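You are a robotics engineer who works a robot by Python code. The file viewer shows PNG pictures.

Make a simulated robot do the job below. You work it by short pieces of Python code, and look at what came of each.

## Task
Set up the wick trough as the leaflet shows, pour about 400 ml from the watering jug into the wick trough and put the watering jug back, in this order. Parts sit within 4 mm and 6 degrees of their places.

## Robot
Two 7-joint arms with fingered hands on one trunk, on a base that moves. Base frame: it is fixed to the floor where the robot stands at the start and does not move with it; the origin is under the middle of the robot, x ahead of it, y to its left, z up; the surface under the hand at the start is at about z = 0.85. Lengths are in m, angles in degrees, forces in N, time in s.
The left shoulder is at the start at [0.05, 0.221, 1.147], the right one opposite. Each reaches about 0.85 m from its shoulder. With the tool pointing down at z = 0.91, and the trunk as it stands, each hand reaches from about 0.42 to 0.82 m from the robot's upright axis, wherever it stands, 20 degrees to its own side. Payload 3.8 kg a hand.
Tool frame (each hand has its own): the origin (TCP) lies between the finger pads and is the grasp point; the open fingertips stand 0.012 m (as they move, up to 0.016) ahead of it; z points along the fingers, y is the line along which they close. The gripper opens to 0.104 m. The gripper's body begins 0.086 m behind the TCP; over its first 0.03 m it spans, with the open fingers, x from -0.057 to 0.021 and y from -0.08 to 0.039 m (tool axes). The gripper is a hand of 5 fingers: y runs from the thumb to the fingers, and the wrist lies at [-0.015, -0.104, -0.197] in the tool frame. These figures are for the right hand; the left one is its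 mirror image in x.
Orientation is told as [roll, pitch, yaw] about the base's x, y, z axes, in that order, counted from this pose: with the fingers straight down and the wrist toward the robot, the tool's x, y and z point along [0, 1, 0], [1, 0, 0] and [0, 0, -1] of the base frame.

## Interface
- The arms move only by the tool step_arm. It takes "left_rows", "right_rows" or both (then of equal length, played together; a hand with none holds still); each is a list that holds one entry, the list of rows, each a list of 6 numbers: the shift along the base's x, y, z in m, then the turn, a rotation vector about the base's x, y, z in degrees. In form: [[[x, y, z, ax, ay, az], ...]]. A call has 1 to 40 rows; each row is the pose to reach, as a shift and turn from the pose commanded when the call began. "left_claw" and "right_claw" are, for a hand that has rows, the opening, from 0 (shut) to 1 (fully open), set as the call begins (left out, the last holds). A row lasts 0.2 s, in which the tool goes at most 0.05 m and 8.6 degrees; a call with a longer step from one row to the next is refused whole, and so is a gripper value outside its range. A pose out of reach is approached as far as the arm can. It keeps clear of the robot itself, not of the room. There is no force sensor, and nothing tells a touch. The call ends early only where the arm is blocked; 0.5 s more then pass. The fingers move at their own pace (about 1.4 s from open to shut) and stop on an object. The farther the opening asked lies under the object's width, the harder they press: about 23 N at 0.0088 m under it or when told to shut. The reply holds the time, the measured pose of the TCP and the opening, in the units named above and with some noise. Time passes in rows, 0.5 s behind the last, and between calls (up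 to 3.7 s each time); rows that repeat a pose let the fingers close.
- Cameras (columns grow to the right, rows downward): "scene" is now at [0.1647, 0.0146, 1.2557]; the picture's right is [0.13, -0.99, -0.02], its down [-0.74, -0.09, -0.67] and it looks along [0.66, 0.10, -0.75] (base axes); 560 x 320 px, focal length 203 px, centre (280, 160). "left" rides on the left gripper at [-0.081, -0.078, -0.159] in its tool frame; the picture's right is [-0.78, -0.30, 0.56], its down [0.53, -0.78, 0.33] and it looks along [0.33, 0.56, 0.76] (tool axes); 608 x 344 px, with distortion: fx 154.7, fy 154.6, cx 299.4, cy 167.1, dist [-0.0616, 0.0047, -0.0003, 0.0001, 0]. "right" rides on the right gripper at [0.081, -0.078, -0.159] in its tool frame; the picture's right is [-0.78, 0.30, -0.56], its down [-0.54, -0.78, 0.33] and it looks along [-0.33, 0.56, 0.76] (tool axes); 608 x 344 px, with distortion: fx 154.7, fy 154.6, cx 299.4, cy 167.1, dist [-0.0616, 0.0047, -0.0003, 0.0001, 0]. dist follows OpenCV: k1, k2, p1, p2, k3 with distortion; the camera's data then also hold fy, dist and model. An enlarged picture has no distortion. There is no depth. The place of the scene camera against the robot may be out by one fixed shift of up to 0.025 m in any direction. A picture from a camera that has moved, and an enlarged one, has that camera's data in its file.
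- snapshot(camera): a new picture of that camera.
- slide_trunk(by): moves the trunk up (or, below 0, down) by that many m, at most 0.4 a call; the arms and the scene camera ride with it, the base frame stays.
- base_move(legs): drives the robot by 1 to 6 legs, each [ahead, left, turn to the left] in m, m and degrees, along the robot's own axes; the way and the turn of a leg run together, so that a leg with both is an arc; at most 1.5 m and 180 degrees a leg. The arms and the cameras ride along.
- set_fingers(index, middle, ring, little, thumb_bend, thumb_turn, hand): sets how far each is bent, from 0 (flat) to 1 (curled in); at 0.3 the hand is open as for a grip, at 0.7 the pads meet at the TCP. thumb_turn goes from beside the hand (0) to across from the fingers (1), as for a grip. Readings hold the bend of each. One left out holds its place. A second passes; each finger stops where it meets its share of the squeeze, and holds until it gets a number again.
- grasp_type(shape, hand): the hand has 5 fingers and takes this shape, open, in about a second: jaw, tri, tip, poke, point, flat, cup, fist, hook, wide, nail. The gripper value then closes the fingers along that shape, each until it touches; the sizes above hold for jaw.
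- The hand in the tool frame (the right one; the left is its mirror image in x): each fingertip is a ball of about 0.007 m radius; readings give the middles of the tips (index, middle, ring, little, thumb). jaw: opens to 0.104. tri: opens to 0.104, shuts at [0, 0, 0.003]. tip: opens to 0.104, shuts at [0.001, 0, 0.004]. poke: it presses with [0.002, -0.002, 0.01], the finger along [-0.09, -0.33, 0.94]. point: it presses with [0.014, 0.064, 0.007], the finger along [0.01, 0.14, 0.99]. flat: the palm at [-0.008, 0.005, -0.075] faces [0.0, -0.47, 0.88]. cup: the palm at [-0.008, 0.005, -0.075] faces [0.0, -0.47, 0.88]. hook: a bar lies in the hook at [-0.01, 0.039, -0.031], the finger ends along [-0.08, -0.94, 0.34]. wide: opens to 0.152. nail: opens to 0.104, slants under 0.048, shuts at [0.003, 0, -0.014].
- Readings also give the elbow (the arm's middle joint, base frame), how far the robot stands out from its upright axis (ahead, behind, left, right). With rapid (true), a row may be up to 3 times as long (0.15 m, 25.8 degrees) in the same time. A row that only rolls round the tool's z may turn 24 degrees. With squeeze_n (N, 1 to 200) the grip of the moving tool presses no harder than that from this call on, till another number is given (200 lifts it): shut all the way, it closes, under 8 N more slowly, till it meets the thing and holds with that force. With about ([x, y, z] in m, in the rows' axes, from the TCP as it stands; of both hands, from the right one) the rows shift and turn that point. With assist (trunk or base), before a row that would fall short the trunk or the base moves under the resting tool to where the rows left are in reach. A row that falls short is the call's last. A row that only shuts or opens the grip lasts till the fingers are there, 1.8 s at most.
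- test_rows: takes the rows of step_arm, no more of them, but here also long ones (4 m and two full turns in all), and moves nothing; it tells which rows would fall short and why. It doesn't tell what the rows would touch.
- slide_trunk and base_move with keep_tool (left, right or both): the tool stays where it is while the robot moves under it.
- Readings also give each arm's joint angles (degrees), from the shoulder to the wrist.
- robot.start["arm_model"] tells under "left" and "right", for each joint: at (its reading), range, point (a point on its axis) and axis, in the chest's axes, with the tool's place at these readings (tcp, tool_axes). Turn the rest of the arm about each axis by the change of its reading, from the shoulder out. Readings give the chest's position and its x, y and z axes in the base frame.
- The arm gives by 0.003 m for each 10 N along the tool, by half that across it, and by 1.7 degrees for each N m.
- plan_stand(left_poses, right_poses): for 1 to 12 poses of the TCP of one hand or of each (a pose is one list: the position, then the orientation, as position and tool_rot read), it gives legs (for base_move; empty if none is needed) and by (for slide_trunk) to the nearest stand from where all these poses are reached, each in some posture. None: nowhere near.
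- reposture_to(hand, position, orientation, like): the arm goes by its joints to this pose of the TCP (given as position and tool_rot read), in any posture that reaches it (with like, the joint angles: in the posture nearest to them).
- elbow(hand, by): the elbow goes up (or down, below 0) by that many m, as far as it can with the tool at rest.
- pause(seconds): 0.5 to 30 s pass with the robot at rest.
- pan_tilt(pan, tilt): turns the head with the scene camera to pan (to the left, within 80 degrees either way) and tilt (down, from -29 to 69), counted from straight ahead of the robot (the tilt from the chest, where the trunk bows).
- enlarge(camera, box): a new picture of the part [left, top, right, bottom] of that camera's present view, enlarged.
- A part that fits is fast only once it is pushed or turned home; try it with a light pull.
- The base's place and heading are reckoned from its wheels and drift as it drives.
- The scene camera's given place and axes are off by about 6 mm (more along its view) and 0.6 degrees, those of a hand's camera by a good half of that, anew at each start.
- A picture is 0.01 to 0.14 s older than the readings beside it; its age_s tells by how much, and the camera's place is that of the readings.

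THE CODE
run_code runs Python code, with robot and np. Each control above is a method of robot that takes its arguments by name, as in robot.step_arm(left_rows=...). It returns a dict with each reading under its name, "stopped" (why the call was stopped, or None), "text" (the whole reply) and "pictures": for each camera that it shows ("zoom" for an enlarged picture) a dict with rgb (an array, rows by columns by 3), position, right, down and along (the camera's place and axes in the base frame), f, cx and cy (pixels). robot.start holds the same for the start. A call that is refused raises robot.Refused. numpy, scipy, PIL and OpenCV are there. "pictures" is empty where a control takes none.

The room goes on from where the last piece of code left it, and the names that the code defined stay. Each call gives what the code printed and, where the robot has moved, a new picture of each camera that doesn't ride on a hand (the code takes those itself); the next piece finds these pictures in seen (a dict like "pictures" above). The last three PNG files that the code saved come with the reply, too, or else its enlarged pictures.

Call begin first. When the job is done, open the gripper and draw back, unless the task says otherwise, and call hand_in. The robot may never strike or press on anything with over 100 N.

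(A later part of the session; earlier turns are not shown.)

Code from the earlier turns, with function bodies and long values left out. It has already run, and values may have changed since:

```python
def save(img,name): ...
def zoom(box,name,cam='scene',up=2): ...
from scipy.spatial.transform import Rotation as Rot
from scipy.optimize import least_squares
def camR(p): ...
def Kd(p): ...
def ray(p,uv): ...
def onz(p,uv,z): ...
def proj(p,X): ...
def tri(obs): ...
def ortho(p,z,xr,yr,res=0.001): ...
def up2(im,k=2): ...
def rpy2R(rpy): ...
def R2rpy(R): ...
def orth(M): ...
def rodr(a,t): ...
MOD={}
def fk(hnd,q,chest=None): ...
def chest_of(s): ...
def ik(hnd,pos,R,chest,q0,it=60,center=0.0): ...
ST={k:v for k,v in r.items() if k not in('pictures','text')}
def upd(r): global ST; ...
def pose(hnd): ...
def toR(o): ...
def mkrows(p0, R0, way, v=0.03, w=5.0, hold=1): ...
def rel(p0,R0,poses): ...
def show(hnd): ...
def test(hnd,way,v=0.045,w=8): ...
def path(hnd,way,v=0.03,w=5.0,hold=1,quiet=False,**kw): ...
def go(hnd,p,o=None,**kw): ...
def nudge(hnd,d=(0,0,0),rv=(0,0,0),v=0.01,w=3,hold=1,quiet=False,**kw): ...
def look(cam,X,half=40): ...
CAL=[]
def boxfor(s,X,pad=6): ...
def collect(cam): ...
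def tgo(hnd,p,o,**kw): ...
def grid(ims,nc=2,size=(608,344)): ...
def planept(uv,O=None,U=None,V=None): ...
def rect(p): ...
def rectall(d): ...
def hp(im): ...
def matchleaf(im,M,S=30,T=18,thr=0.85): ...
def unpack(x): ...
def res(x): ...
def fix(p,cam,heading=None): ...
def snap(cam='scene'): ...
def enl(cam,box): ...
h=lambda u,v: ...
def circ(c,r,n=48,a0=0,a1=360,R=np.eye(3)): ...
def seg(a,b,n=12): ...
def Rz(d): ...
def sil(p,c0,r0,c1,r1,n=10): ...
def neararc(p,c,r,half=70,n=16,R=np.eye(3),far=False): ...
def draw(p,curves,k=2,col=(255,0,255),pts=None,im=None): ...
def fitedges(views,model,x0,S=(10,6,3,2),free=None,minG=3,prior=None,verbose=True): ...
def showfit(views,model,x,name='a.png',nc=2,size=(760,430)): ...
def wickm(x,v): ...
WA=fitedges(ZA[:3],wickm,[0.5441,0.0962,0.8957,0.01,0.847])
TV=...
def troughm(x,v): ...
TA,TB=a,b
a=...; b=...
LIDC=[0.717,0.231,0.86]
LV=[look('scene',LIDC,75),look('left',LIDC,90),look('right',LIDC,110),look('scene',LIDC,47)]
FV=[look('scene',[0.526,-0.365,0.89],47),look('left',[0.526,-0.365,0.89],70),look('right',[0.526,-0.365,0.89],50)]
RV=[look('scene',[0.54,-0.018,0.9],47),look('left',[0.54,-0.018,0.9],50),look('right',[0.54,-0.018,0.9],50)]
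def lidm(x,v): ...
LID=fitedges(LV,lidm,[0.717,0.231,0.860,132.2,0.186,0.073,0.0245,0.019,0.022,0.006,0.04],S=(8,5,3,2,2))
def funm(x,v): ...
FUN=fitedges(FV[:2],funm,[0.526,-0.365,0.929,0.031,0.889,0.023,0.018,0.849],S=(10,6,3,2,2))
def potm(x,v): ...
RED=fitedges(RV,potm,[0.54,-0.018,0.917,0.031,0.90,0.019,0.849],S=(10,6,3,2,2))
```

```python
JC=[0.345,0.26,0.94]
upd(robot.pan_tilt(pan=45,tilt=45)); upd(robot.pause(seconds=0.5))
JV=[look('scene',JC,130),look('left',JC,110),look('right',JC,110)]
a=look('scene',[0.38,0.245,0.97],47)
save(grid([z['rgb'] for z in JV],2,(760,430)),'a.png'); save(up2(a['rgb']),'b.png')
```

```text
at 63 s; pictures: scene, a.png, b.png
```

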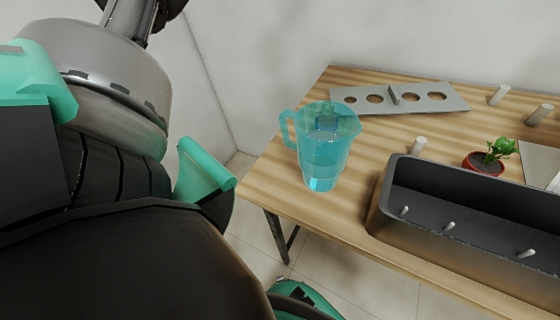

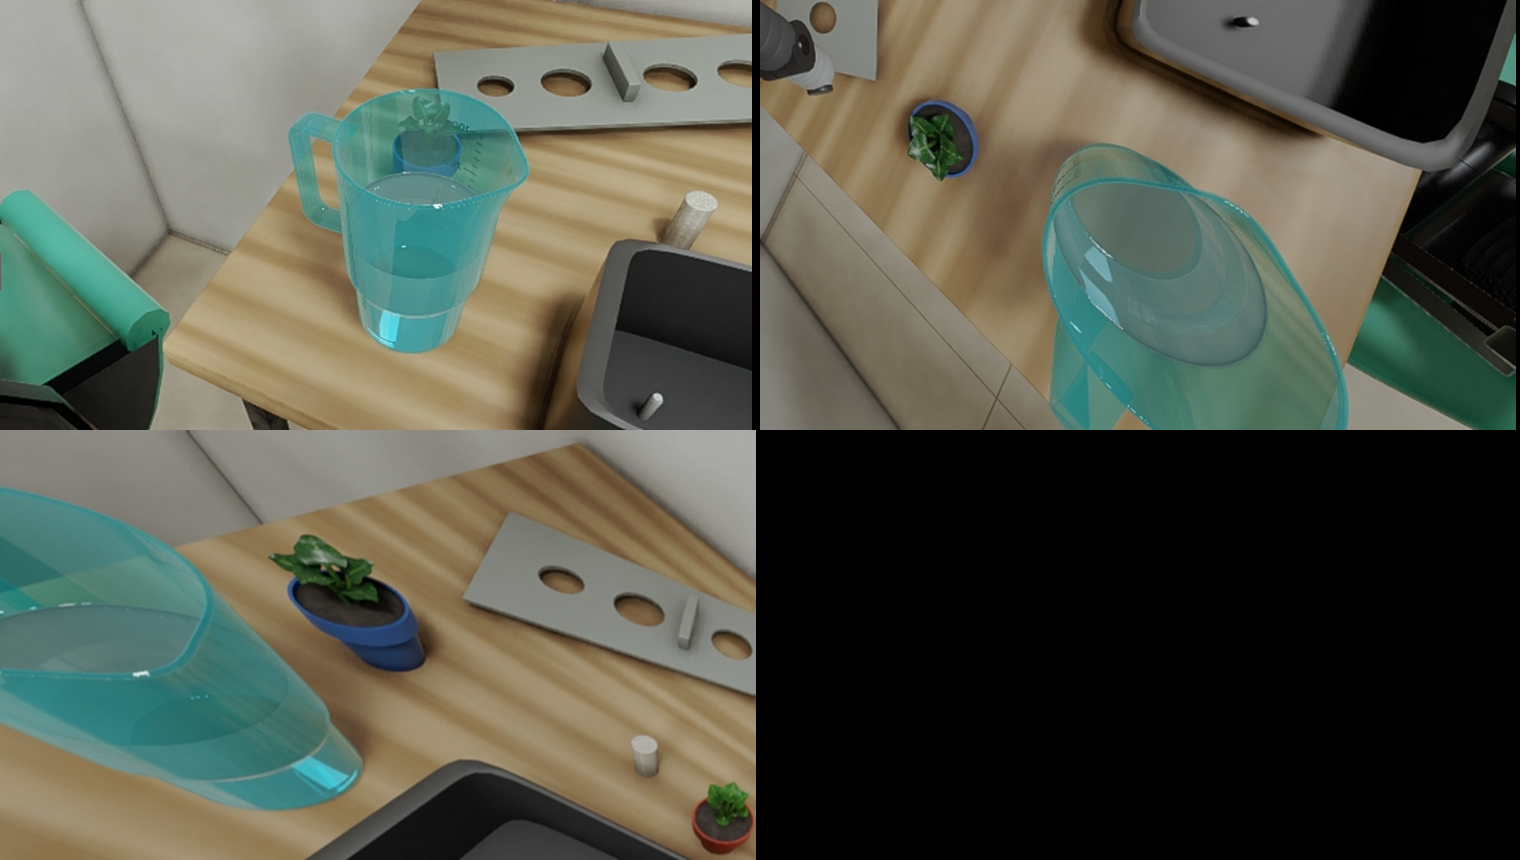

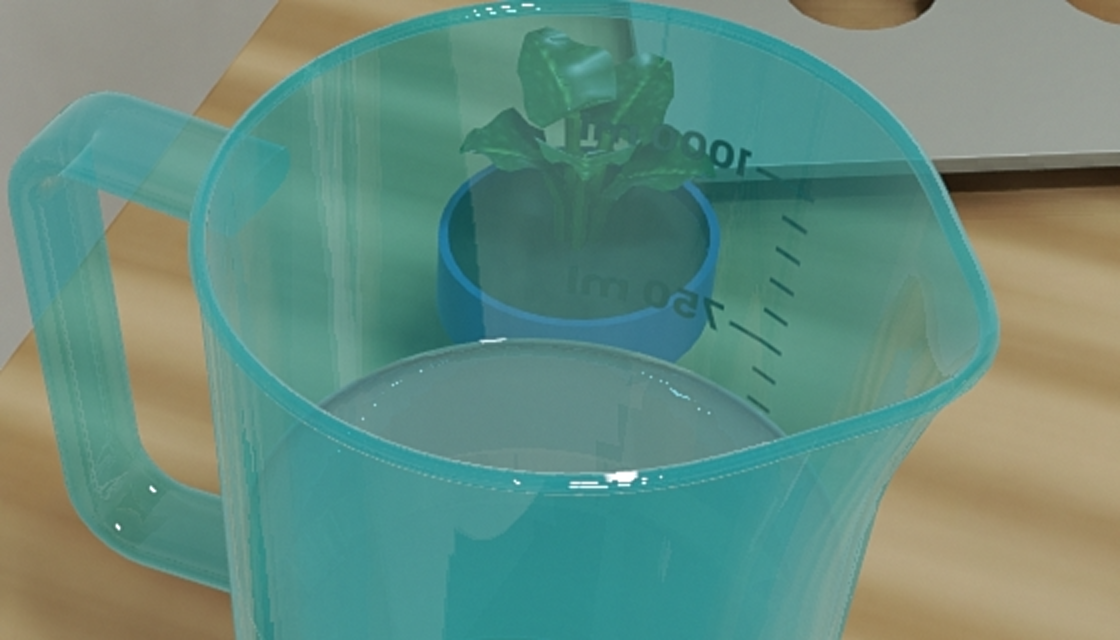

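```python
upd(robot.pan_tilt(pan=15,tilt=45)); upd(robot.pause(seconds=0.5))
JV.append(look('scene',JC,110)); JV.append(a)
tgo('left',[0.50,0.22,1.22],[0,15,-25],hold=2); JV.append(look('left',[0.33,0.27,0.97],100))
tgo('right',[0.46,-0.10,1.16],[0,0,35],hold=2); JV.append(look('right',[0.33,0.27,0.95],70))
for v,n in zip([JV[0],JV[3]],'ab'): save(up2(v['rgb']),n+'.png')
save(np.vstack([up2(JV[5]['rgb'])[:680,:1216],up2(JV[6]['rgb'])[:680,:1216]]),'c.png')
```

```text
left [0.5, 0.2206, 1.2192] [-0.3, 15.1, -24.9] w 0.1038 q [122.3, 47.3, -74.9, 83.4, -81.5, 102.9, -164.6] elb [0.2469, 0.4144, 1.2467] chest [0.0106, 0.0005, 1.1551]
right [0.461, -0.1025, 1.1619] [0.0, 0.3, 35.2] w 0.1037 q [-48.2, 126.7, 88.1, 111.8, -77.8, 72.4, -152.8] elb [0.2149, -0.4376, 1.2613] chest [0.0106, 0.0004, 1.1549]
at 69 s; pictures: scene, a.png, b.png, c.png
```

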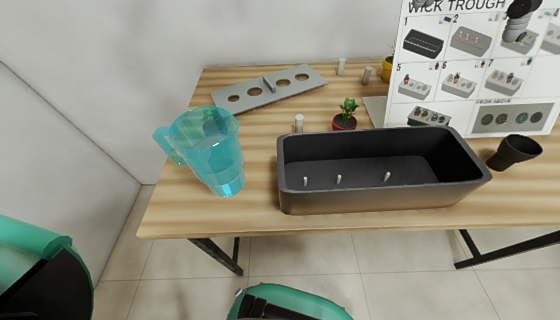

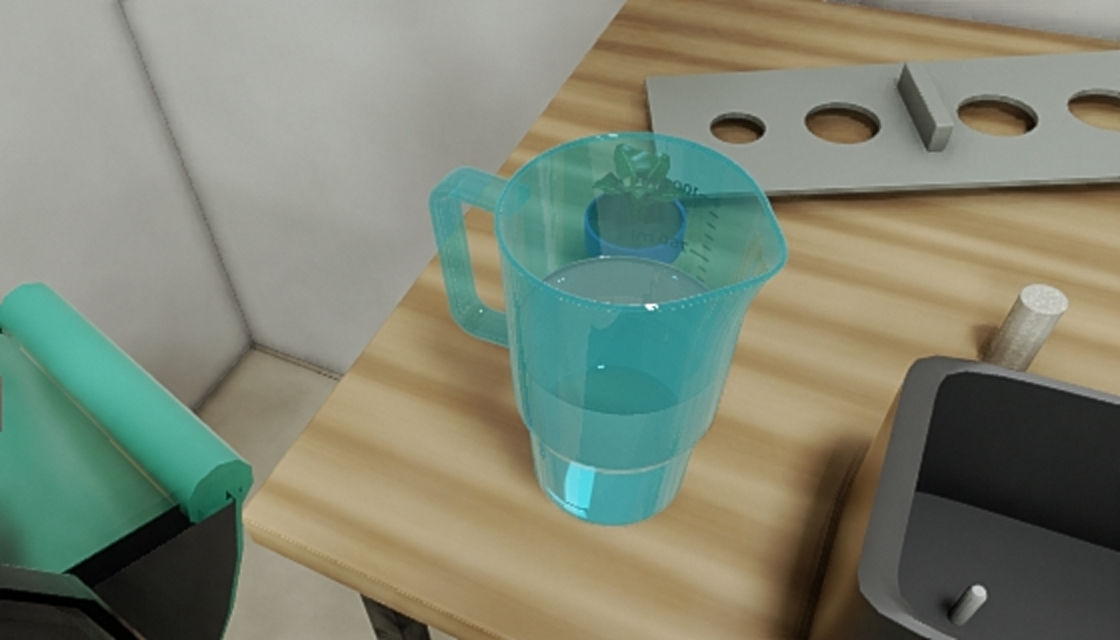

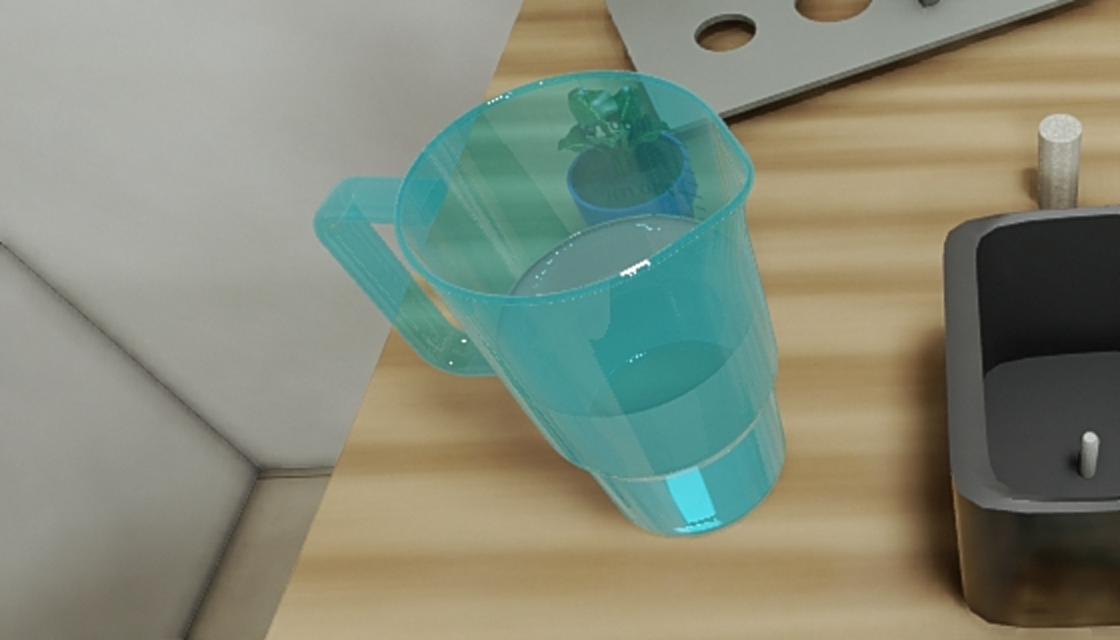

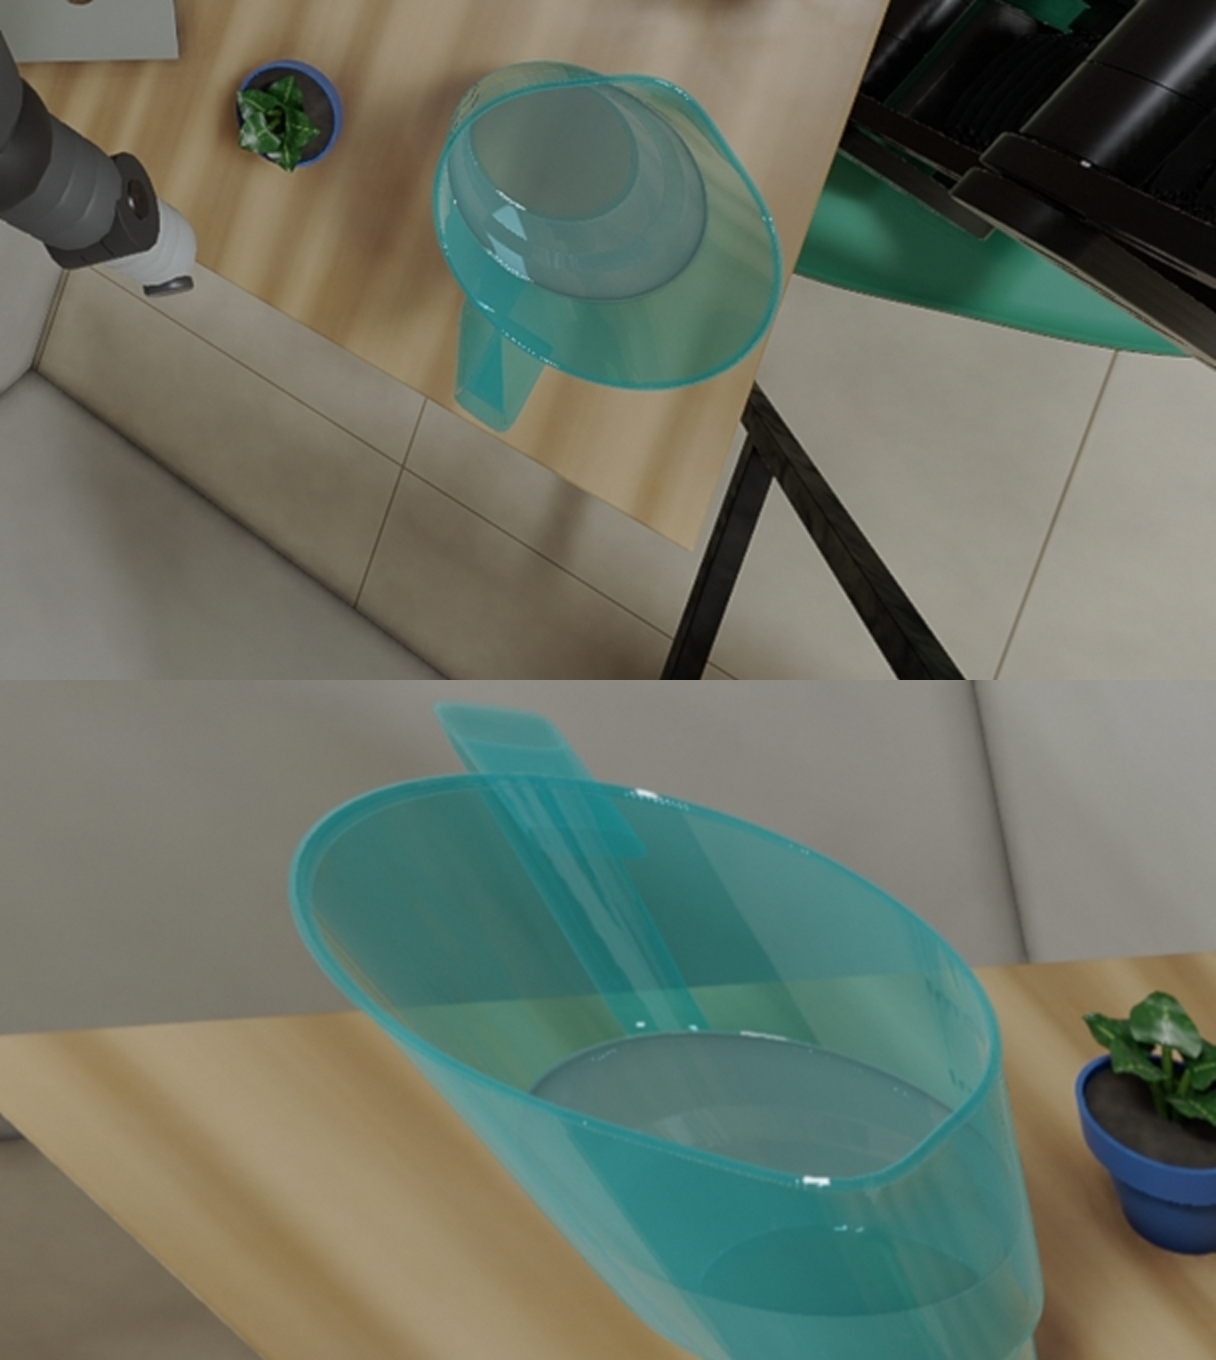

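```python
def fitcirc(obs,x0,fixed={}):
    x0=np.array(x0,float); fr=[i for i in range(len(x0)) if i not in fixed]
    for i,v in fixed.items(): x0[i]=v
    def rs(y):
        x=x0.copy(); x[fr]=y
        return [np.hypot(*(onz(p,uv,x[2])[:2]-x[:2]))-x[3] for p,uvs in obs for uv in uvs]
    so=least_squares(rs,x0[fr],x_scale=0.01); x=x0.copy(); x[fr]=so.x; return x,np.abs(so.fun).max()
H=lambda L:[h(*a) for a in L]
rim=[(JV[0],H([(497,220),(530,163),(620,132),(700,150),(520,268),(600,306)])),(JV[3],H([(397,220),(440,135),(530,82),(620,70),(430,280),(510,303)])),(JV[5],H([(433,195),(460,290),(560,370),(650,389),(750,360),(781,270)])),(JV[6],H([(290,205),(360,112),(490,93),(700,129),(880,209),(340,300)]))]
print('rim',fitcirc(rim,[0.33,0.25,1.03,0.06]))
wat=[(JV[5],H([(450,170),(500,265),(600,300),(690,258),(706,200),(670,115)])),(JV[0],H([(550,279),(620,256),(700,282)])),(JV[3],H([(513,293),(570,237),(650,215)])),(JV[6],H([(535,410),(680,351),(850,378),(950,430)]))]
print('water',fitcirc(wat,[0.33,0.25,0.96,0.05]))
foot=[(JV[0],H([(540,480),(570,515),(615,524),(660,512),(680,485)])),(JV[3],H([(640,526),(690,535),(750,515),(785,465)]))]
print('foot',fitcirc(foot,[0.33,0.25,0.849,0.04],{2:0.849}))
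step=[(JV[0],H([(530,432),(560,462),(610,472),(670,460),(700,437)])),(JV[3],H([(585,468),(640,477),(720,455),(774,392)]))]
print('step',fitcirc(step,[0.331,0.245,0.89,0.048],{0:0.331,1:0.245}))
print('spout',tri([(JV[0],h(787,257)),(JV[3],h(753,176)),(JV[5],h(673,84)),(JV[6],h(865,507))]))
print('handle top outer near',tri([(JV[0],h(432,199)),(JV[3],h(315,222)),(JV[5],h(507,431)),(JV[6],h(435,25))]))
print('handle top outer far',tri([(JV[0],h(462,168)),(JV[3],h(347,178)),(JV[5],h(456,402)),(JV[6],h(545,35))]))
```

```text
rim (array([0.3446, 0.2235, 1.0263, 0.0534]), np.float64(0.0029227740542070793))
water (array([0.345 , 0.2218, 0.9585, 0.049 ]), np.float64(0.0022032744862318515))
foot (array([0.3448, 0.223 , 0.849 , 0.0403]), np.float64(0.0011667915671736487))
step (array([0.331 , 0.245 , 1.1587, 0.2169]), np.float64(0.008565088927171755))
spout (array([0.3556, 0.161 , 1.0286]), [0.0008, 0.0006, 0.001, 0.0014])
handle top outer near (array([0.3204, 0.3133, 1.0076]), [0.0021, 0.0013, 0.0016, 0.0019])
handle top outer far (array([0.3398, 0.3143, 1.0111]), [0.0011, 0.0007, 0.0012, 0.0007])
at 69 s; pictures: none, as the robot has not moved
```

```python
JUG0=np.array([0.3447,0.223,0.849,-80.0])
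upd(robot.grasp_type(shape='tri',hand='right')); print(ST['right_width'],ST['right_bend'],ST['right_fingertips'])
def grip(hnd,val,n=2,**kw):
    r=upd(robot.step_arm(**{hnd+'_rows':[[[0]*6]*n],hnd+'_claw':float(val)},**kw)); print(hnd,'w',ST[hnd+'_width'],'bend',ST[hnd+'_bend'],'tips',ST[hnd+'_fingertips']); return r
ims=[]
upd(robot.pan_tilt(pan=-10,tilt=10))
for g in (0.42,0.2):
    grip('right',g,4); p,R=pose('right')
    ims+= [look('scene',p+[0,0,0.04],110)['rgb'],look('right',p,80)['rgb'],look('left',p+[0,0,0.03],90)['rgb']]
save(grid(ims,3,(520,300)),'a.png')
upd(robot.grasp_type(shape='jaw',hand='right'))
for g in (0.6,0.42,0.2,0.1): grip('right',g,4)
```

```text
0.1022 [0.31, 0.3, 0.93, 0.93, 0.3, 0.97] [[0.009, 0.0574, 0.0026], [-0.0087, 0.0598, 0.0042], [-0.0251, -0.0075, -0.0519], [-0.0382, -0.0096, -0.0563], [-0.0008, -0.0594, 0.002]]
right w 0.0446 bend [0.53, 0.53, 0.95, 0.96, 0.52, 1.0] tips [[0.0094, 0.0288, 0.0043], [-0.01, 0.0299, 0.0025], [-0.0249, -0.0071, -0.0552], [-0.0369, -0.0084, -0.0616], [0.0004, -0.0294, 0.0024]]
right w 0.02 bend [0.61, 0.62, 0.95, 0.96, 0.63, 1.0] tips [[0.0092, 0.0187, 0.0043], [-0.0092, 0.0178, 0.0038], [-0.0249, -0.0071, -0.0552], [-0.036, -0.0084, -0.062], [0.0, -0.0183, 0.0033]]
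right w 0.0618 bend [0.46, 0.46, 0.46, 0.46, 0.47, 1.0] tips [[0.0067, 0.039, 0.0042], [-0.0112, 0.0378, 0.0033], [-0.0264, 0.0391, 0.0001], [-0.0423, 0.0409, -0.0125], [0.0004, -0.0388, 0.0038]]
right w 0.0437 bend [0.54, 0.54, 0.53, 0.53, 0.53, 1.0] tips [[0.0063, 0.0294, 0.0033], [-0.0113, 0.0291, 0.0042], [-0.0266, 0.0302, -0.0003], [-0.0418, 0.0326, -0.0123], [0.0, -0.0291, 0.0027]]
right w 0.0199 bend [0.62, 0.62, 0.62, 0.62, 0.62, 1.0] tips [[0.0063, 0.017, 0.0043], [-0.0113, 0.0179, 0.0041], [-0.0284, 0.0172, 0.0003], [-0.0422, 0.02, -0.0132], [0.0, -0.0185, 0.0037]]
right w 0.0102 bend [0.66, 0.66, 0.66, 0.66, 0.66, 1.0] tips [[0.0065, 0.0132, 0.0038], [-0.0104, 0.0132, 0.0034], [-0.0274, 0.0123, -0.0005], [-0.0441, 0.0146, -0.0124], [-0.0006, -0.0127, 0.0028]]
at 83 s; pictures: scene, a.png
```

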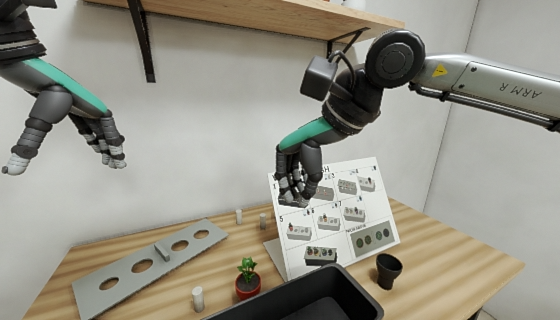

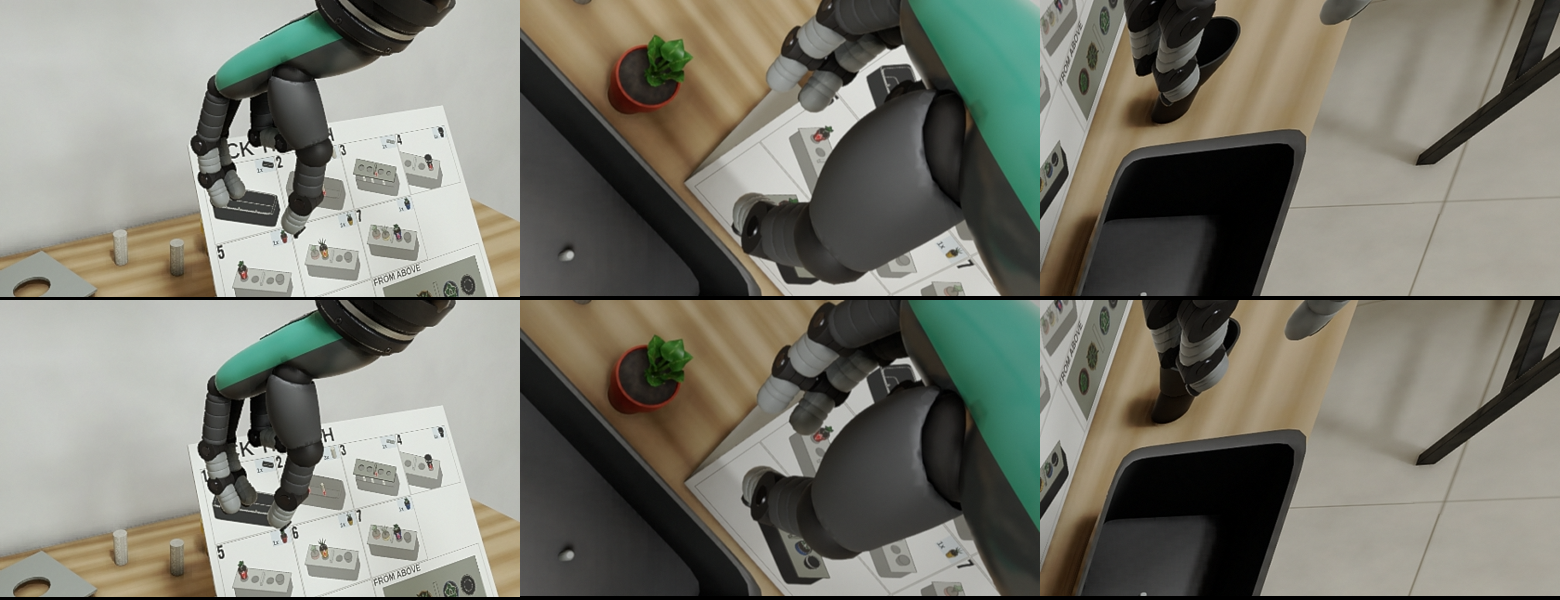

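```python
upd(robot.grasp_type(shape='tri',hand='right')); grip('right',0.48,3)
upd(robot.pan_tilt(pan=10,tilt=45))
go('left',[0.50,0.34,1.22],[0,0,-20])
def simpath(hnd,way,q=None,chest=None,verbose=True):
    q=np.array(ST[hnd+'_joint angles']) if q is None else np.array(q,float); chest=chest or chest_of(ST)
    p0,R0,_,_=fk(hnd,q,chest); worst=0
    for w in way:
        for p,R in mkrows(p0,R0,[w],0.03,6,0):
            q,e=ik(hnd,p,R,chest,q,30); worst=max(worst,e)
        p0,R0=p,R; P=fk(hnd,q,chest)[2]
        if verbose: print(np.round(w[0],3),np.round(R2rpy(R)),'err %.4f'%worst,'q',q.round(0),'elb',P[3].round(2),'wr',P[5].round(2))
    return q,worst
for yaw in (17,35):
    way=[([0.5433,0.0954,1.05],[0,0,yaw]),([0.5433,0.0954,0.893],[0,0,yaw]),([0.5433,0.0954,1.03],[0,0,yaw]),([0.376,0.047,1.03],[0,0,yaw]),([0.376,0.047,0.895],[0,0,yaw])]
    print(test('right',way)['text']); simpath('right',way)
```

```text
right w 0.0484 bend [0.51, 0.51, 0.95, 0.96, 0.51, 1.0] tips [[0.0097, 0.0322, 0.0039], [-0.0088, 0.0308, 0.0043], [-0.0252, -0.0071, -0.0545], [-0.0364, -0.0075, -0.0604], [-0.0005, -0.0321, 0.0027]]
left [0.4986, 0.3387, 1.2201] [0.2, 0.2, -19.5] w 0.1038 q [103.6, 64.0, -47.7, 91.4, -91.9, 100.4, -172.6] elb [0.1981, 0.4743, 1.1762] chest [0.0123, 0.0006, 1.1482]
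right hand would fall short: row 4, 5, 6, 7, 8, 9, 10, 11, 12, 13, 14, 15, 16, 17, 18, 19, 20, 21 (row 4: joint 2 at its end (1 is at the shoulder); short by 0.011 m and 1.0 degrees; another posture of the arm reaches the last pose; with assist the robot looks for a place from which the rows are in reach)
right fingertips at the last pose, as now bent (base frame): [[0.403, 0.067, 0.891], [0.408, 0.049, 0.891], [0.375, 0.023, 0.95], [0.378, 0.011, 0.956], [0.344, 0.039, 0.892]]
[0.543 0.095 1.05 ] [ 0.  0. 17.] err 0.0873 q [ -64.  145.   85.  110. -109.   59. -114.] elb [ 0.3  -0.36  1.22] wr [ 0.41 -0.06  1.23]
[0.543 0.095 0.893] [ 0.  0. 17.] err 0.1072 q [ -64.  145.   64.  113. -125.   43. -100.] elb [ 0.3  -0.37  1.21] wr [ 0.41 -0.08  1.1 ]
[0.543 0.095 1.03 ] [ 0.  0. 17.] err 0.1072 q [ -64.  145.   82.  110. -111.   57. -113.] elb [ 0.3  -0.36  1.22] wr [ 0.41 -0.06  1.21]
[0.376 0.047 1.03 ] [ 0.  0. 17.] err 0.1072 q [ -44.  145.   75.  130. -100.   67.  -90.] elb [ 0.26 -0.36  1.29] wr [ 0.3  -0.04  1.23]
[0.376 0.047 0.895] [ 0.  0. 17.] err 0.1072 q [ -64.  145.   67.  135. -129.   63.  -84.] elb [ 0.3  -0.37  1.21] wr [ 0.29 -0.05  1.1 ]
right hand would fall short: row 5, 6, 7, 8, 9, 10, 11, 12, 13, 14, 15, 16, 17, 18, 19, 20, 21 (row 5: joint 2 at its end (1 is at the shoulder); short by 0.044 m and 0.0 degrees; another posture of the arm reaches the last pose; with assist the robot looks for a place from which the rows are in reach)
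right fingertips at the last pose, as now bent (base frame): [[0.396, 0.074, 0.891], [0.407, 0.06, 0.891], [0.383, 0.024, 0.95], [0.389, 0.014, 0.956], [0.348, 0.03, 0.892]]
[0.543 0.095 1.05 ] [ 0.  0. 35.] err 0.0742 q [ -64.  145.   84.  107. -101.   51. -135.] elb [ 0.3  -0.36  1.22] wr [ 0.43 -0.06  1.23]
[0.543 0.095 0.893] [ 0.  0. 35.] err 0.0951 q [ -64.  145.   63.  111. -118.   34. -120.] elb [ 0.3  -0.37  1.21] wr [ 0.43 -0.08  1.1 ]
[0.543 0.095 1.03 ] [ 0.  0. 35.] err 0.0951 q [ -64.  145.   82.  107. -103.   49. -134.] elb [ 0.3  -0.36  1.22] wr [ 0.43 -0.06  1.21]
[0.376 0.047 1.03 ] [ 0.  0. 35.] err 0.0963 q [ -59.  145.   87.  129. -103.   67. -114.] elb [ 0.29 -0.36  1.24] wr [ 0.3  -0.03  1.23]
[0.376 0.047 0.895] [ 0.  0. 35.] err 0.0963 q [ -64.  145.   65.  133. -129.   53. -101.] elb [ 0.3  -0.37  1.21] wr [ 0.3  -0.06  1.1 ]
at 90 s; pictures: scene
```

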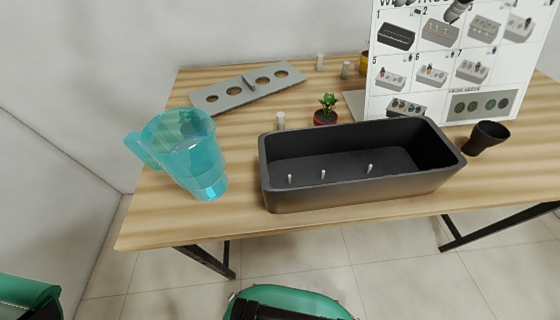

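```python
def allik(hnd,p,R,chest,n=40,seed=0):
    rs=np.random.RandomState(seed); m=MOD[hnd]; out=[]
    for i in range(n):
        q,e=ik(hnd,np.array(p,float),toR(R),chest,rs.uniform(m['rng'][:,0],m['rng'][:,1]),80,center=0.2)
        if e<1e-3 and not any(np.abs(q-o).max()<15 for o in out): out.append(q)
    return out
ch=chest_of(ST)
for p,o in [([0.5433,0.0954,0.893],[0,0,17]),([0.376,0.047,0.895],[0,0,17]),([0.40,-0.40,1.2],[0,0,0])]:
    print(p,o)
    for q in allik('right',p,o,ch): print('  ',q.round(0),'elb',fk('right',q,ch)[2][3].round(2))
```

```text
[0.5433, 0.0954, 0.893] [0, 0, 17]
   [ 104.   12. -104.   89. -121.   61. -107.] elb [ 0.34 -0.25  1.16]
   [ 72.  10. -69.  89.  34. -81.  53.] elb [ 0.32 -0.25  1.02]
   [ 87.  13. -85.  89.  46. -73.  63.] elb [ 0.34 -0.26  1.09]
[0.376, 0.047, 0.895] [0, 0, 17]
   [ 110.   23. -108.  129. -129.   75.  -82.] elb [ 0.33 -0.31  1.19]
   [  27.    3.  -49.  129.   -4. -108.   32.] elb [ 0.17 -0.21  0.87]
   [  15.   -9.  -43.  129.  162.  105. -164.] elb [ 0.11 -0.16  0.86]
   [ 86.  27. -90. 129.  41. -89.  85.] elb [ 0.32 -0.32  1.09]
[0.4, -0.4, 1.2] [0, 0, 0]
   [  44.  106.    1.  111.  -75.   84. -160.] elb [ 0.03 -0.5   1.23]
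   [ 110.   88.  -55.  111.  -87.  100. -157.] elb [ 0.08 -0.51  1.17]
   [ 44. 110.  -1. 111. 108. -81.  19.] elb [ 0.02 -0.5   1.24]
   [  93.   87.  -37.  111.  -88.  100. -157.] elb [ 0.08 -0.51  1.16]
   [ -2.  92.  56. 111.  94. -98.  22.] elb [ 0.07 -0.51  1.17]
   [ 14.  92.  40. 111.  95. -97.  22.] elb [ 0.07 -0.51  1.18]
at 90 s; pictures: none, as the robot has not moved
```

```python
tgo('right',[0.40,-0.42,1.22],[0,0,0])
def repost(hnd,p,o,like=None):
    o=np.array(o,float); o=R2rpy(o) if o.shape==(3,3) else o
    kw={} if like is None else dict(like=[float(x) for x in like])
    try:
        r=upd(robot.reposture_to(hand=hnd,position=[float(x) for x in p],orientation=[float(x) for x in o],**kw)); show(hnd); return True
    except robot.Refused as e:
        print('REFUSED',e); return False
q,e=ik('right',np.array([0.42,-0.36,1.22]),rpy2R([0,0,0]),chest_of(ST),[120,70,-60,105,90,-100,28]); print(q,e)
q0=np.array(ST['right_joint angles'])
for f in np.linspace(0,1,7):
    p,R,P,A=fk('right',q0+(q-q0)*f,chest_of(ST)); print(p.round(2),P[3].round(2),P[5].round(2))
```

```text
right [0.3991, -0.4174, 1.2198] [0.1, -0.5, -0.3] w 0.0489 q [-25.4, 93.0, 82.2, 105.8, -86.0, 100.2, -160.7] elb [0.0812, -0.5123, 1.1796] chest [0.0132, 0.0004, 1.1493]
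[ 117.746    79.4575  -60.7906  108.9421   90.8363 -102.2843   28.7677] 7.196655687857552e-05
[ 0.4  -0.42  1.22] [ 0.08 -0.51  1.18] [ 0.29 -0.43  1.42]
[ 0.42 -0.29  1.33] [ 0.07 -0.51  1.17] [ 0.29 -0.45  1.41]
[ 0.4  -0.29  1.51] [ 0.07 -0.51  1.16] [ 0.29 -0.45  1.4 ]
[ 0.42 -0.42  1.58] [ 0.08 -0.51  1.15] [ 0.29 -0.45  1.4 ]
[ 0.5  -0.5   1.49] [ 0.1  -0.51  1.15] [ 0.3  -0.43  1.4 ]
[ 0.52 -0.45  1.33] [ 0.11 -0.51  1.16] [ 0.31 -0.4   1.4 ]
[ 0.42 -0.36  1.22] [ 0.12 -0.5   1.18] [ 0.32 -0.37  1.42]
at 93 s; pictures: scene
```

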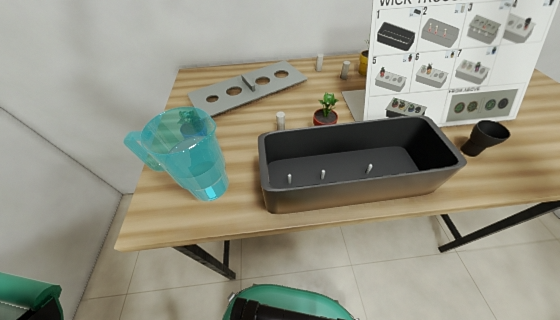

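```python
def jmove(hnd,q):
    p,R,_,_=fk(hnd,q,chest_of(ST)); return repost(hnd,p,R,q)
qt=q.copy()
if jmove('right',(q0+qt)/2): jmove('right',qt)
for yaw in (17,):
    way=[([0.5433,0.0954,1.08],[0,0,yaw]),([0.5433,0.0954,0.893],[0,0,yaw]),([0.5433,0.0954,1.03],[0,0,yaw]),([0.376,0.047,1.03],[0,0,yaw]),([0.376,0.047,0.895],[0,0,yaw])]
    print(test('right',way)['text']); simpath('right',way)
```

```text
right [0.4212, -0.4157, 1.5785] [-171.3, 5.0, 33.1] w 0.0489 q [-27.4, 92.0, 86.9, 104.7, -5.8, -1.3, -54.1] elb [0.0846, -0.5129, 1.1536] chest [0.023, 0.0005, 1.1276]
right [0.4325, -0.3601, 1.1872] [0.0, 1.7, 0.0] w 0.0489 q [-16.9, 100.5, 69.2, 108.2, 96.8, -94.8, 28.0] elb [0.1064, -0.5019, 1.1874] chest [0.0203, -0.0, 1.1256]
right hand would fall short: row 10, 11, 12, 13, 14, 15, 16, 17, 18, 19, 20, 21, 22, 23, 24, 25, 26, 27 (row 10: joint 2 at its end (1 is at the shoulder); short by 0.046 m and 2.0 degrees; another posture of the arm reaches the last pose; with assist the robot looks for a place from which the rows are in reach)
right fingertips at the last pose, as now bent (base frame): [[0.403, 0.065, 0.89], [0.408, 0.048, 0.89], [0.376, 0.021, 0.949], [0.378, 0.009, 0.955], [0.344, 0.038, 0.891]]
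[0.543 0.095 1.08 ] [-0.  0. 17.] err 0.1742 q [-46. 145.  76.  98.  86. -65.  72.] elb [ 0.28 -0.37  1.26] wr [ 0.46 -0.1   1.28]
[0.543 0.095 0.893] [ 0.  0. 17.] err 0.1742 q [-64. 145.  69. 114.  57. -47.  78.] elb [ 0.31 -0.37  1.18] wr [ 0.42 -0.07  1.09]
[0.543 0.095 1.03 ] [ 0.  0. 17.] err 0.1742 q [-64. 145.  87. 110.  70. -61.  66.] elb [ 0.31 -0.36  1.19] wr [ 0.42 -0.05  1.2 ]
[0.376 0.047 1.03 ] [ 0.  0. 17.] err 0.1742 q [-61. 145.  97. 129.  76. -86.  87.] elb [ 0.3  -0.36  1.21] wr [ 0.3  -0.04  1.24]
[0.376 0.047 0.895] [ 0.  0. 17.] err 0.1742 q [-64. 145.  72. 136.  54. -68.  94.] elb [ 0.31 -0.37  1.18] wr [ 0.29 -0.05  1.1 ]
at 101 s; pictures: scene
```

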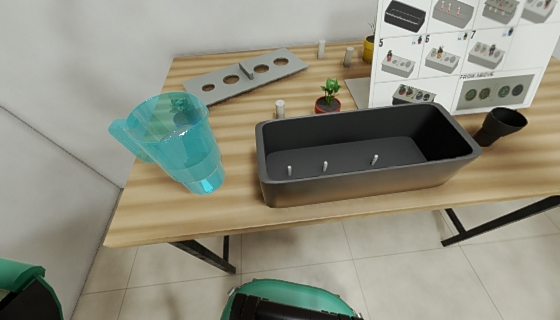

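```python
print(ST['trunk travel left (down, up)'],ST['chest axes'])
tp=np.array([0.46,-0.17,1.20])
q,e=ik('right',tp,rpy2R([0,0,10]),chest_of(ST),[120,45,-65,105,80,-100,45]); print(q,e)
q0=np.array(ST['right_joint angles'])
for f in np.linspace(0,1,7):
    p,R,P,A=fk('right',q0+(q-q0)*f,chest_of(ST)); print(p.round(2),P[3].round(2),P[5].round(2))
repost('right',tp,[0,0,10],q)
```

```text
[-0.2, 0.256] [[0.9851, 0.0, -0.1721], [0.0, 1.0, -0.0001], [0.1721, 0.0001, 0.9851]]
[ 118.5239   52.3013  -61.3068  108.8934   87.6974 -102.0786   45.8785] 1.5491666056134144e-05
[ 0.43 -0.36  1.19] [ 0.11 -0.5   1.19] [ 0.33 -0.38  1.39]
[ 0.42 -0.4   1.17] [ 0.08 -0.51  1.15] [ 0.32 -0.43  1.37]
[ 0.42 -0.4   1.15] [ 0.09 -0.51  1.11] [ 0.32 -0.45  1.34]
[ 0.44 -0.36  1.14] [ 0.13 -0.51  1.09] [ 0.34 -0.44  1.33]
[ 0.46 -0.3   1.15] [ 0.18 -0.49  1.09] [ 0.37 -0.38  1.34]
[ 0.47 -0.23  1.17] [ 0.22 -0.47  1.13] [ 0.38 -0.3   1.37]
[ 0.46 -0.17  1.2 ] [ 0.24 -0.44  1.2 ] [ 0.36 -0.2   1.4 ]
right [0.4609, -0.1703, 1.1995] [0.1, 0.3, 10.1] w 0.0489 q [114.1, 51.4, -57.6, 109.3, 85.7, -103.5, 45.6] elb [0.2479, -0.4325, 1.1924] chest [0.0188, -0.0003, 1.1322]
at 106 s; pictures: scene
```

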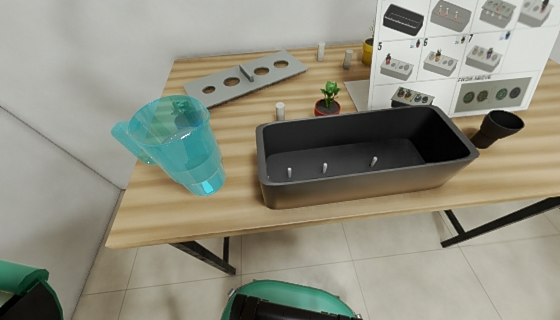

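```python
tgo('left',[0.38,0.34,1.22],[0,0,0])
q0=np.array(ST['left_joint angles'])
qt,e=ik('left',np.array([0.40,0.30,1.22]),rpy2R([0,0,-10]),chest_of(ST),[q0[0],q0[1],q0[2],q0[3],q0[4]+180,-q0[5],q0[6]+180]); print(qt,e)
mx=0
for f in np.linspace(0,1,7):
    p,R,P,A=fk('left',q0+(qt-q0)*f,chest_of(ST)); print(p.round(2),P[3].round(2),P[5].round(2)); mx=max(mx,p[0] if p[2]>1.4 else 0)
if mx<0.52:
    if jmove('left',(q0+qt)/2): repost('left',[0.42,0.28,1.22],[0,0,-10],qt)
```

```text
left [0.3815, 0.3431, 1.2176] [0.2, 0.0, -0.4] w 0.1038 q [116.2, 79.9, -50.8, 114.1, -85.2, 108.9, -146.7] elb [0.123, 0.504, 1.1662] chest [0.0187, 0.0001, 1.1322]
[ 115.3579   73.8749  -51.4502  112.4773   96.8285 -105.6356   30.4754] 2.133883956791149e-05
[0.38 0.34 1.22] [0.12 0.5  1.16] [0.28 0.36 1.42]
[0.37 0.17 1.32] [0.13 0.5  1.17] [0.28 0.35 1.42]
[0.33 0.14 1.49] [0.13 0.5  1.17] [0.28 0.35 1.42]
[0.38 0.25 1.6 ] [0.14 0.5  1.17] [0.29 0.35 1.42]
[0.49 0.34 1.53] [0.14 0.5  1.17] [0.29 0.34 1.42]
[0.51 0.34 1.35] [0.15 0.5  1.17] [0.3  0.34 1.42]
[0.4  0.3  1.22] [0.15 0.5  1.17] [0.3  0.33 1.42]
left [0.3772, 0.2487, 1.5984] [177.9, 7.5, -56.8] w 0.1038 q [108.9, 76.8, -45.5, 114.2, -0.1, 1.5, -53.4] elb [0.1384, 0.5022, 1.1688] chest [0.0144, 0.0001, 1.1399]
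left [0.4194, 0.2815, 1.2204] [0.0, 0.1, -10.2] w 0.1039 q [103.2, 68.8, -44.1, 113.0, 90.8, -105.1, 32.3] elb [0.1749, 0.4854, 1.1763] chest [0.0113, 0.0003, 1.1505]
at 113 s; pictures: scene
```

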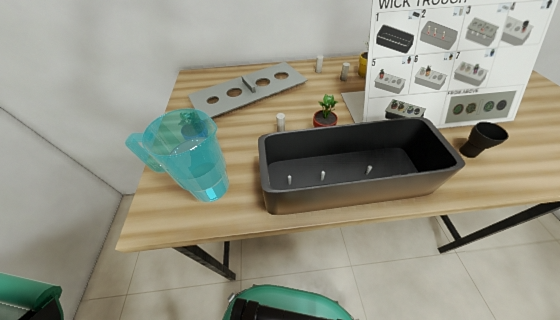

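```python
yaw=22
way=[([0.5433,0.0954,1.08],[0,0,yaw]),([0.5433,0.0954,0.893],[0,0,yaw]),([0.5433,0.0954,1.03],[0,0,yaw]),([0.376,0.047,1.03],[0,0,yaw]),([0.376,0.047,0.895],[0,0,yaw])]
t=test('right',way)['text']; print(t); simpath('right',way)
if t.startswith('every'):
    path('right',[([0.5433,0.0954,1.08],[0,0,yaw]),([0.5433,0.0954,0.94],[0,0,yaw])],hold=2)
    upd(robot.pause(seconds=0.5))
    V=[look('scene',[0.543,0.095,0.9],47),look('right',[0.543,0.095,0.9],60),look('left',[0.543,0.095,0.9],50)]
    save(grid([draw(v,wickm(WA,v)) for v in V],2,(760,430)),'a.png')
```

```text
every row is in reach
right fingertips at the last pose, as now bent (base frame): [[0.401, 0.067, 0.893], [0.408, 0.05, 0.893], [0.378, 0.021, 0.952], [0.381, 0.009, 0.958], [0.344, 0.034, 0.894]]
[0.543 0.095 1.08 ] [ 0.  0. 22.] err 0.0001 q [102.  11. -73.  85.  64. -84.  49.] elb [ 0.34 -0.25  1.17] wr [0.45 0.04 1.28]
[0.543 0.095 0.893] [ 0.  0. 22.] err 0.0001 q [ 86.  15. -85.  89.  48. -70.  57.] elb [ 0.34 -0.27  1.09] wr [0.45 0.04 1.09]
[0.543 0.095 1.03 ] [ 0.  0. 22.] err 0.0001 q [ 98.  13. -76.  88.  60. -81.  52.] elb [ 0.34 -0.26  1.15] wr [0.45 0.04 1.23]
[0.376 0.047 1.03 ] [ 0.  0. 22.] err 0.0002 q [ 97.  26. -73. 128.  62. -95.  75.] elb [ 0.33 -0.32  1.15] wr [ 0.28 -0.01  1.23]
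[0.376 0.047 0.895] [ 0.  0. 22.] err 0.0002 q [ 85.  28. -90. 129.  41. -85.  79.] elb [ 0.31 -0.33  1.08] wr [ 0.28 -0.01  1.09]
right [0.5421, 0.0955, 0.9403] [-0.1, -0.3, 21.7] w 0.0489 q [89.6, 14.6, -81.7, 91.0, 51.3, -74.3, 56.3] elb [0.3398, -0.2657, 1.1067] chest [0.0112, 0.0004, 1.1502]
at 118 s; pictures: scene, a.png
```

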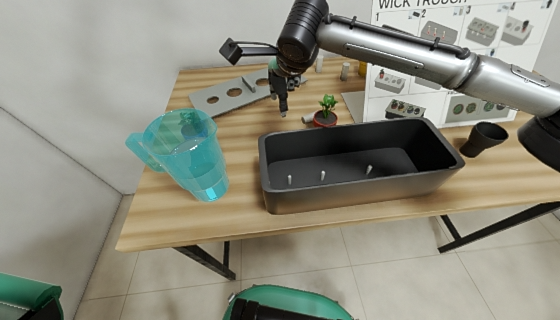

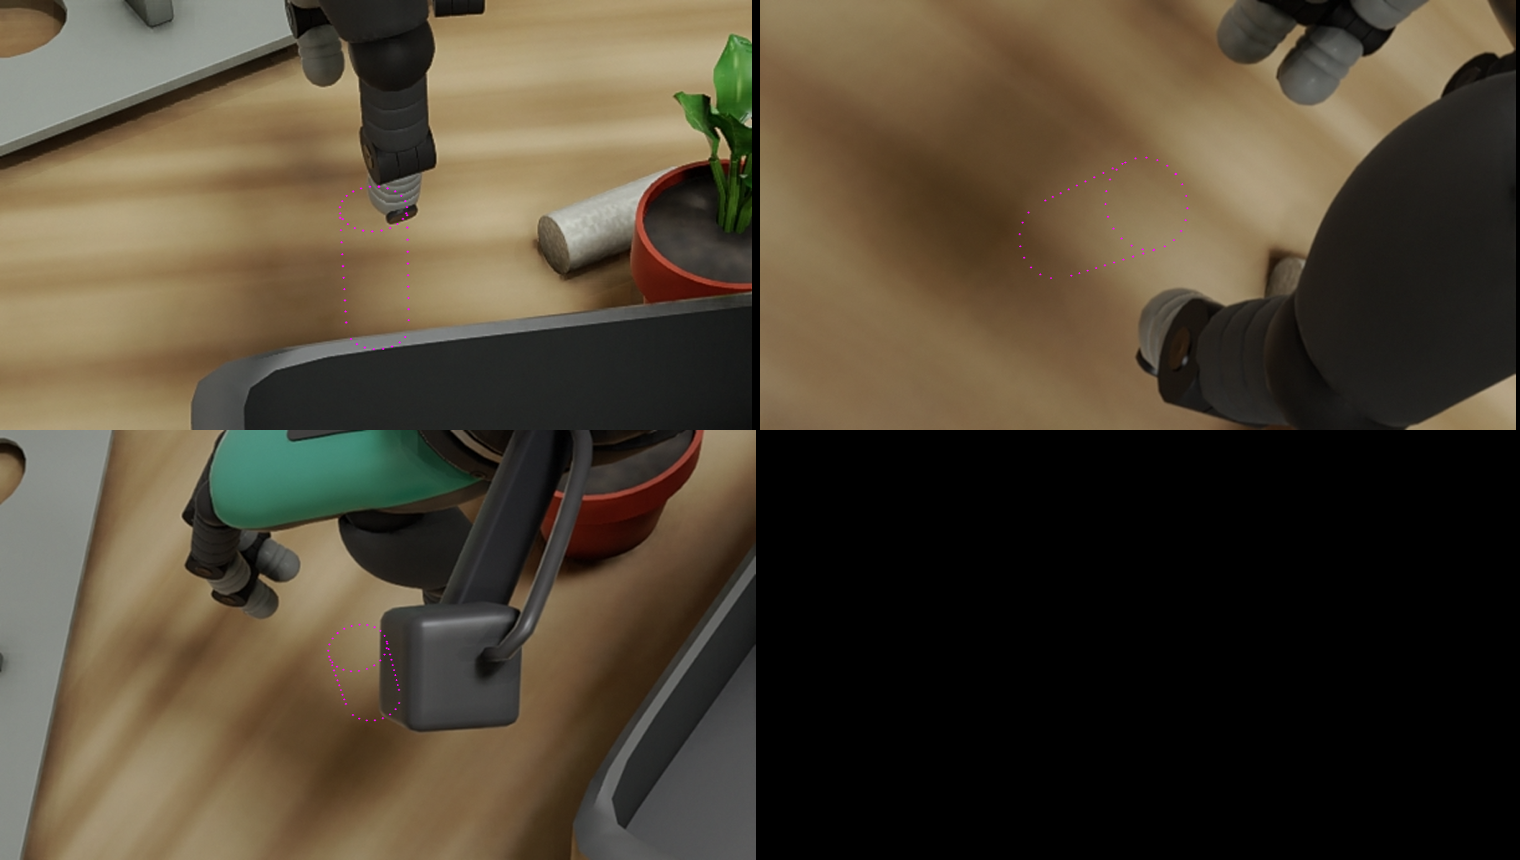

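```python
print(ST)
go('right',[0.52,0.10,1.06],[0,0,22],v=0.012,hold=0)
upd(robot.pause(seconds=0.5)); show('right')
V=[look('scene',[0.57,0.01,0.87],47),look('right',[0.57,0.01,0.87],70),look('left',[0.57,0.01,0.87],50)]
save(grid([draw(v,[circ([RED[0],RED[1],0.912],0.030,40)]) for v in V],2,(760,430)),'a.png')
```

```text
{'stopped': None, 'clock': 118.2, 'left_position': [0.4195, 0.2817, 1.2207], 'left_tool_rot': [0.0, 0.0, -10.2], 'left_width': 0.1039, 'left_shape': 'jaw', 'left_bend': [0.3, 0.3, 0.3, 0.3, 0.3, 0.97], 'left_fingertips': [[-0.0056, 0.0578, 0.0028], [0.0108, 0.0581, 0.0045], [0.028, 0.0604, 0.0004], [0.0422, 0.0574, -0.019], [0.0001, -0.0586, 0.0014]], 'left_joint angles': [103.2, 68.8, -44.1, 112.9, 90.8, -105.1, 32.3], 'left_elbow': [0.1749, 0.4854, 1.1763], 'right_position': [0.5423, 0.0954, 0.9406], 'right_tool_rot': [-0.2, -0.3, 21.7], 'right_width': 0.0489, 'right_shape': 'tri', 'right_bend': [0.51, 0.51, 0.95, 0.96, 0.51, 1.0], 'right_fingertips': [[0.0097, 0.0322, 0.0039], [-0.0088, 0.0308, 0.0043], [-0.0252, -0.0071, -0.0545], [-0.0364, -0.0075, -0.0604], [-0.0001, -0.0336, 0.0028]], 'right_joint angles': [89.6, 14.6, -81.7, 91.0, 51.3, -74.3, 56.2], 'right_elbow': [0.3398, -0.2657, 1.1067], 'trunk travel left (down, up)': [-0.224, 0.232], 'robot x, y, heading': [-0.0014, -0.0019, 0.1], 'stands out': [0.61, 0.316, 0.562, 0.329], 'chest position': [0.0113, 0.0004, 1.1502], 'chest axes': [[0.9899, 0.0, -0.1421], [0.0, 1.0, -0.0001], [0.1421, 0.0001, 0.9899]], 'head pan, tilt': [10.0, 45.0]}
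right [0.5204, 0.0997, 1.0616] [-0.1, 0.0, 21.9] w 0.0489 q [100.9, 12.6, -74.1, 91.2, 62.4, -85.1, 54.3] elb [0.3433, -0.2565, 1.1647] chest [0.012, -0.0, 1.1498]
right [0.5203, 0.0998, 1.0611] [-0.1, 0.0, 21.9] w 0.0489 q [100.9, 12.5, -74.1, 91.2, 62.4, -85.0, 54.2] elb [0.3433, -0.2565, 1.1647] chest [0.0119, -0.0, 1.1498]
at 122 s; pictures: scene, a.png
```

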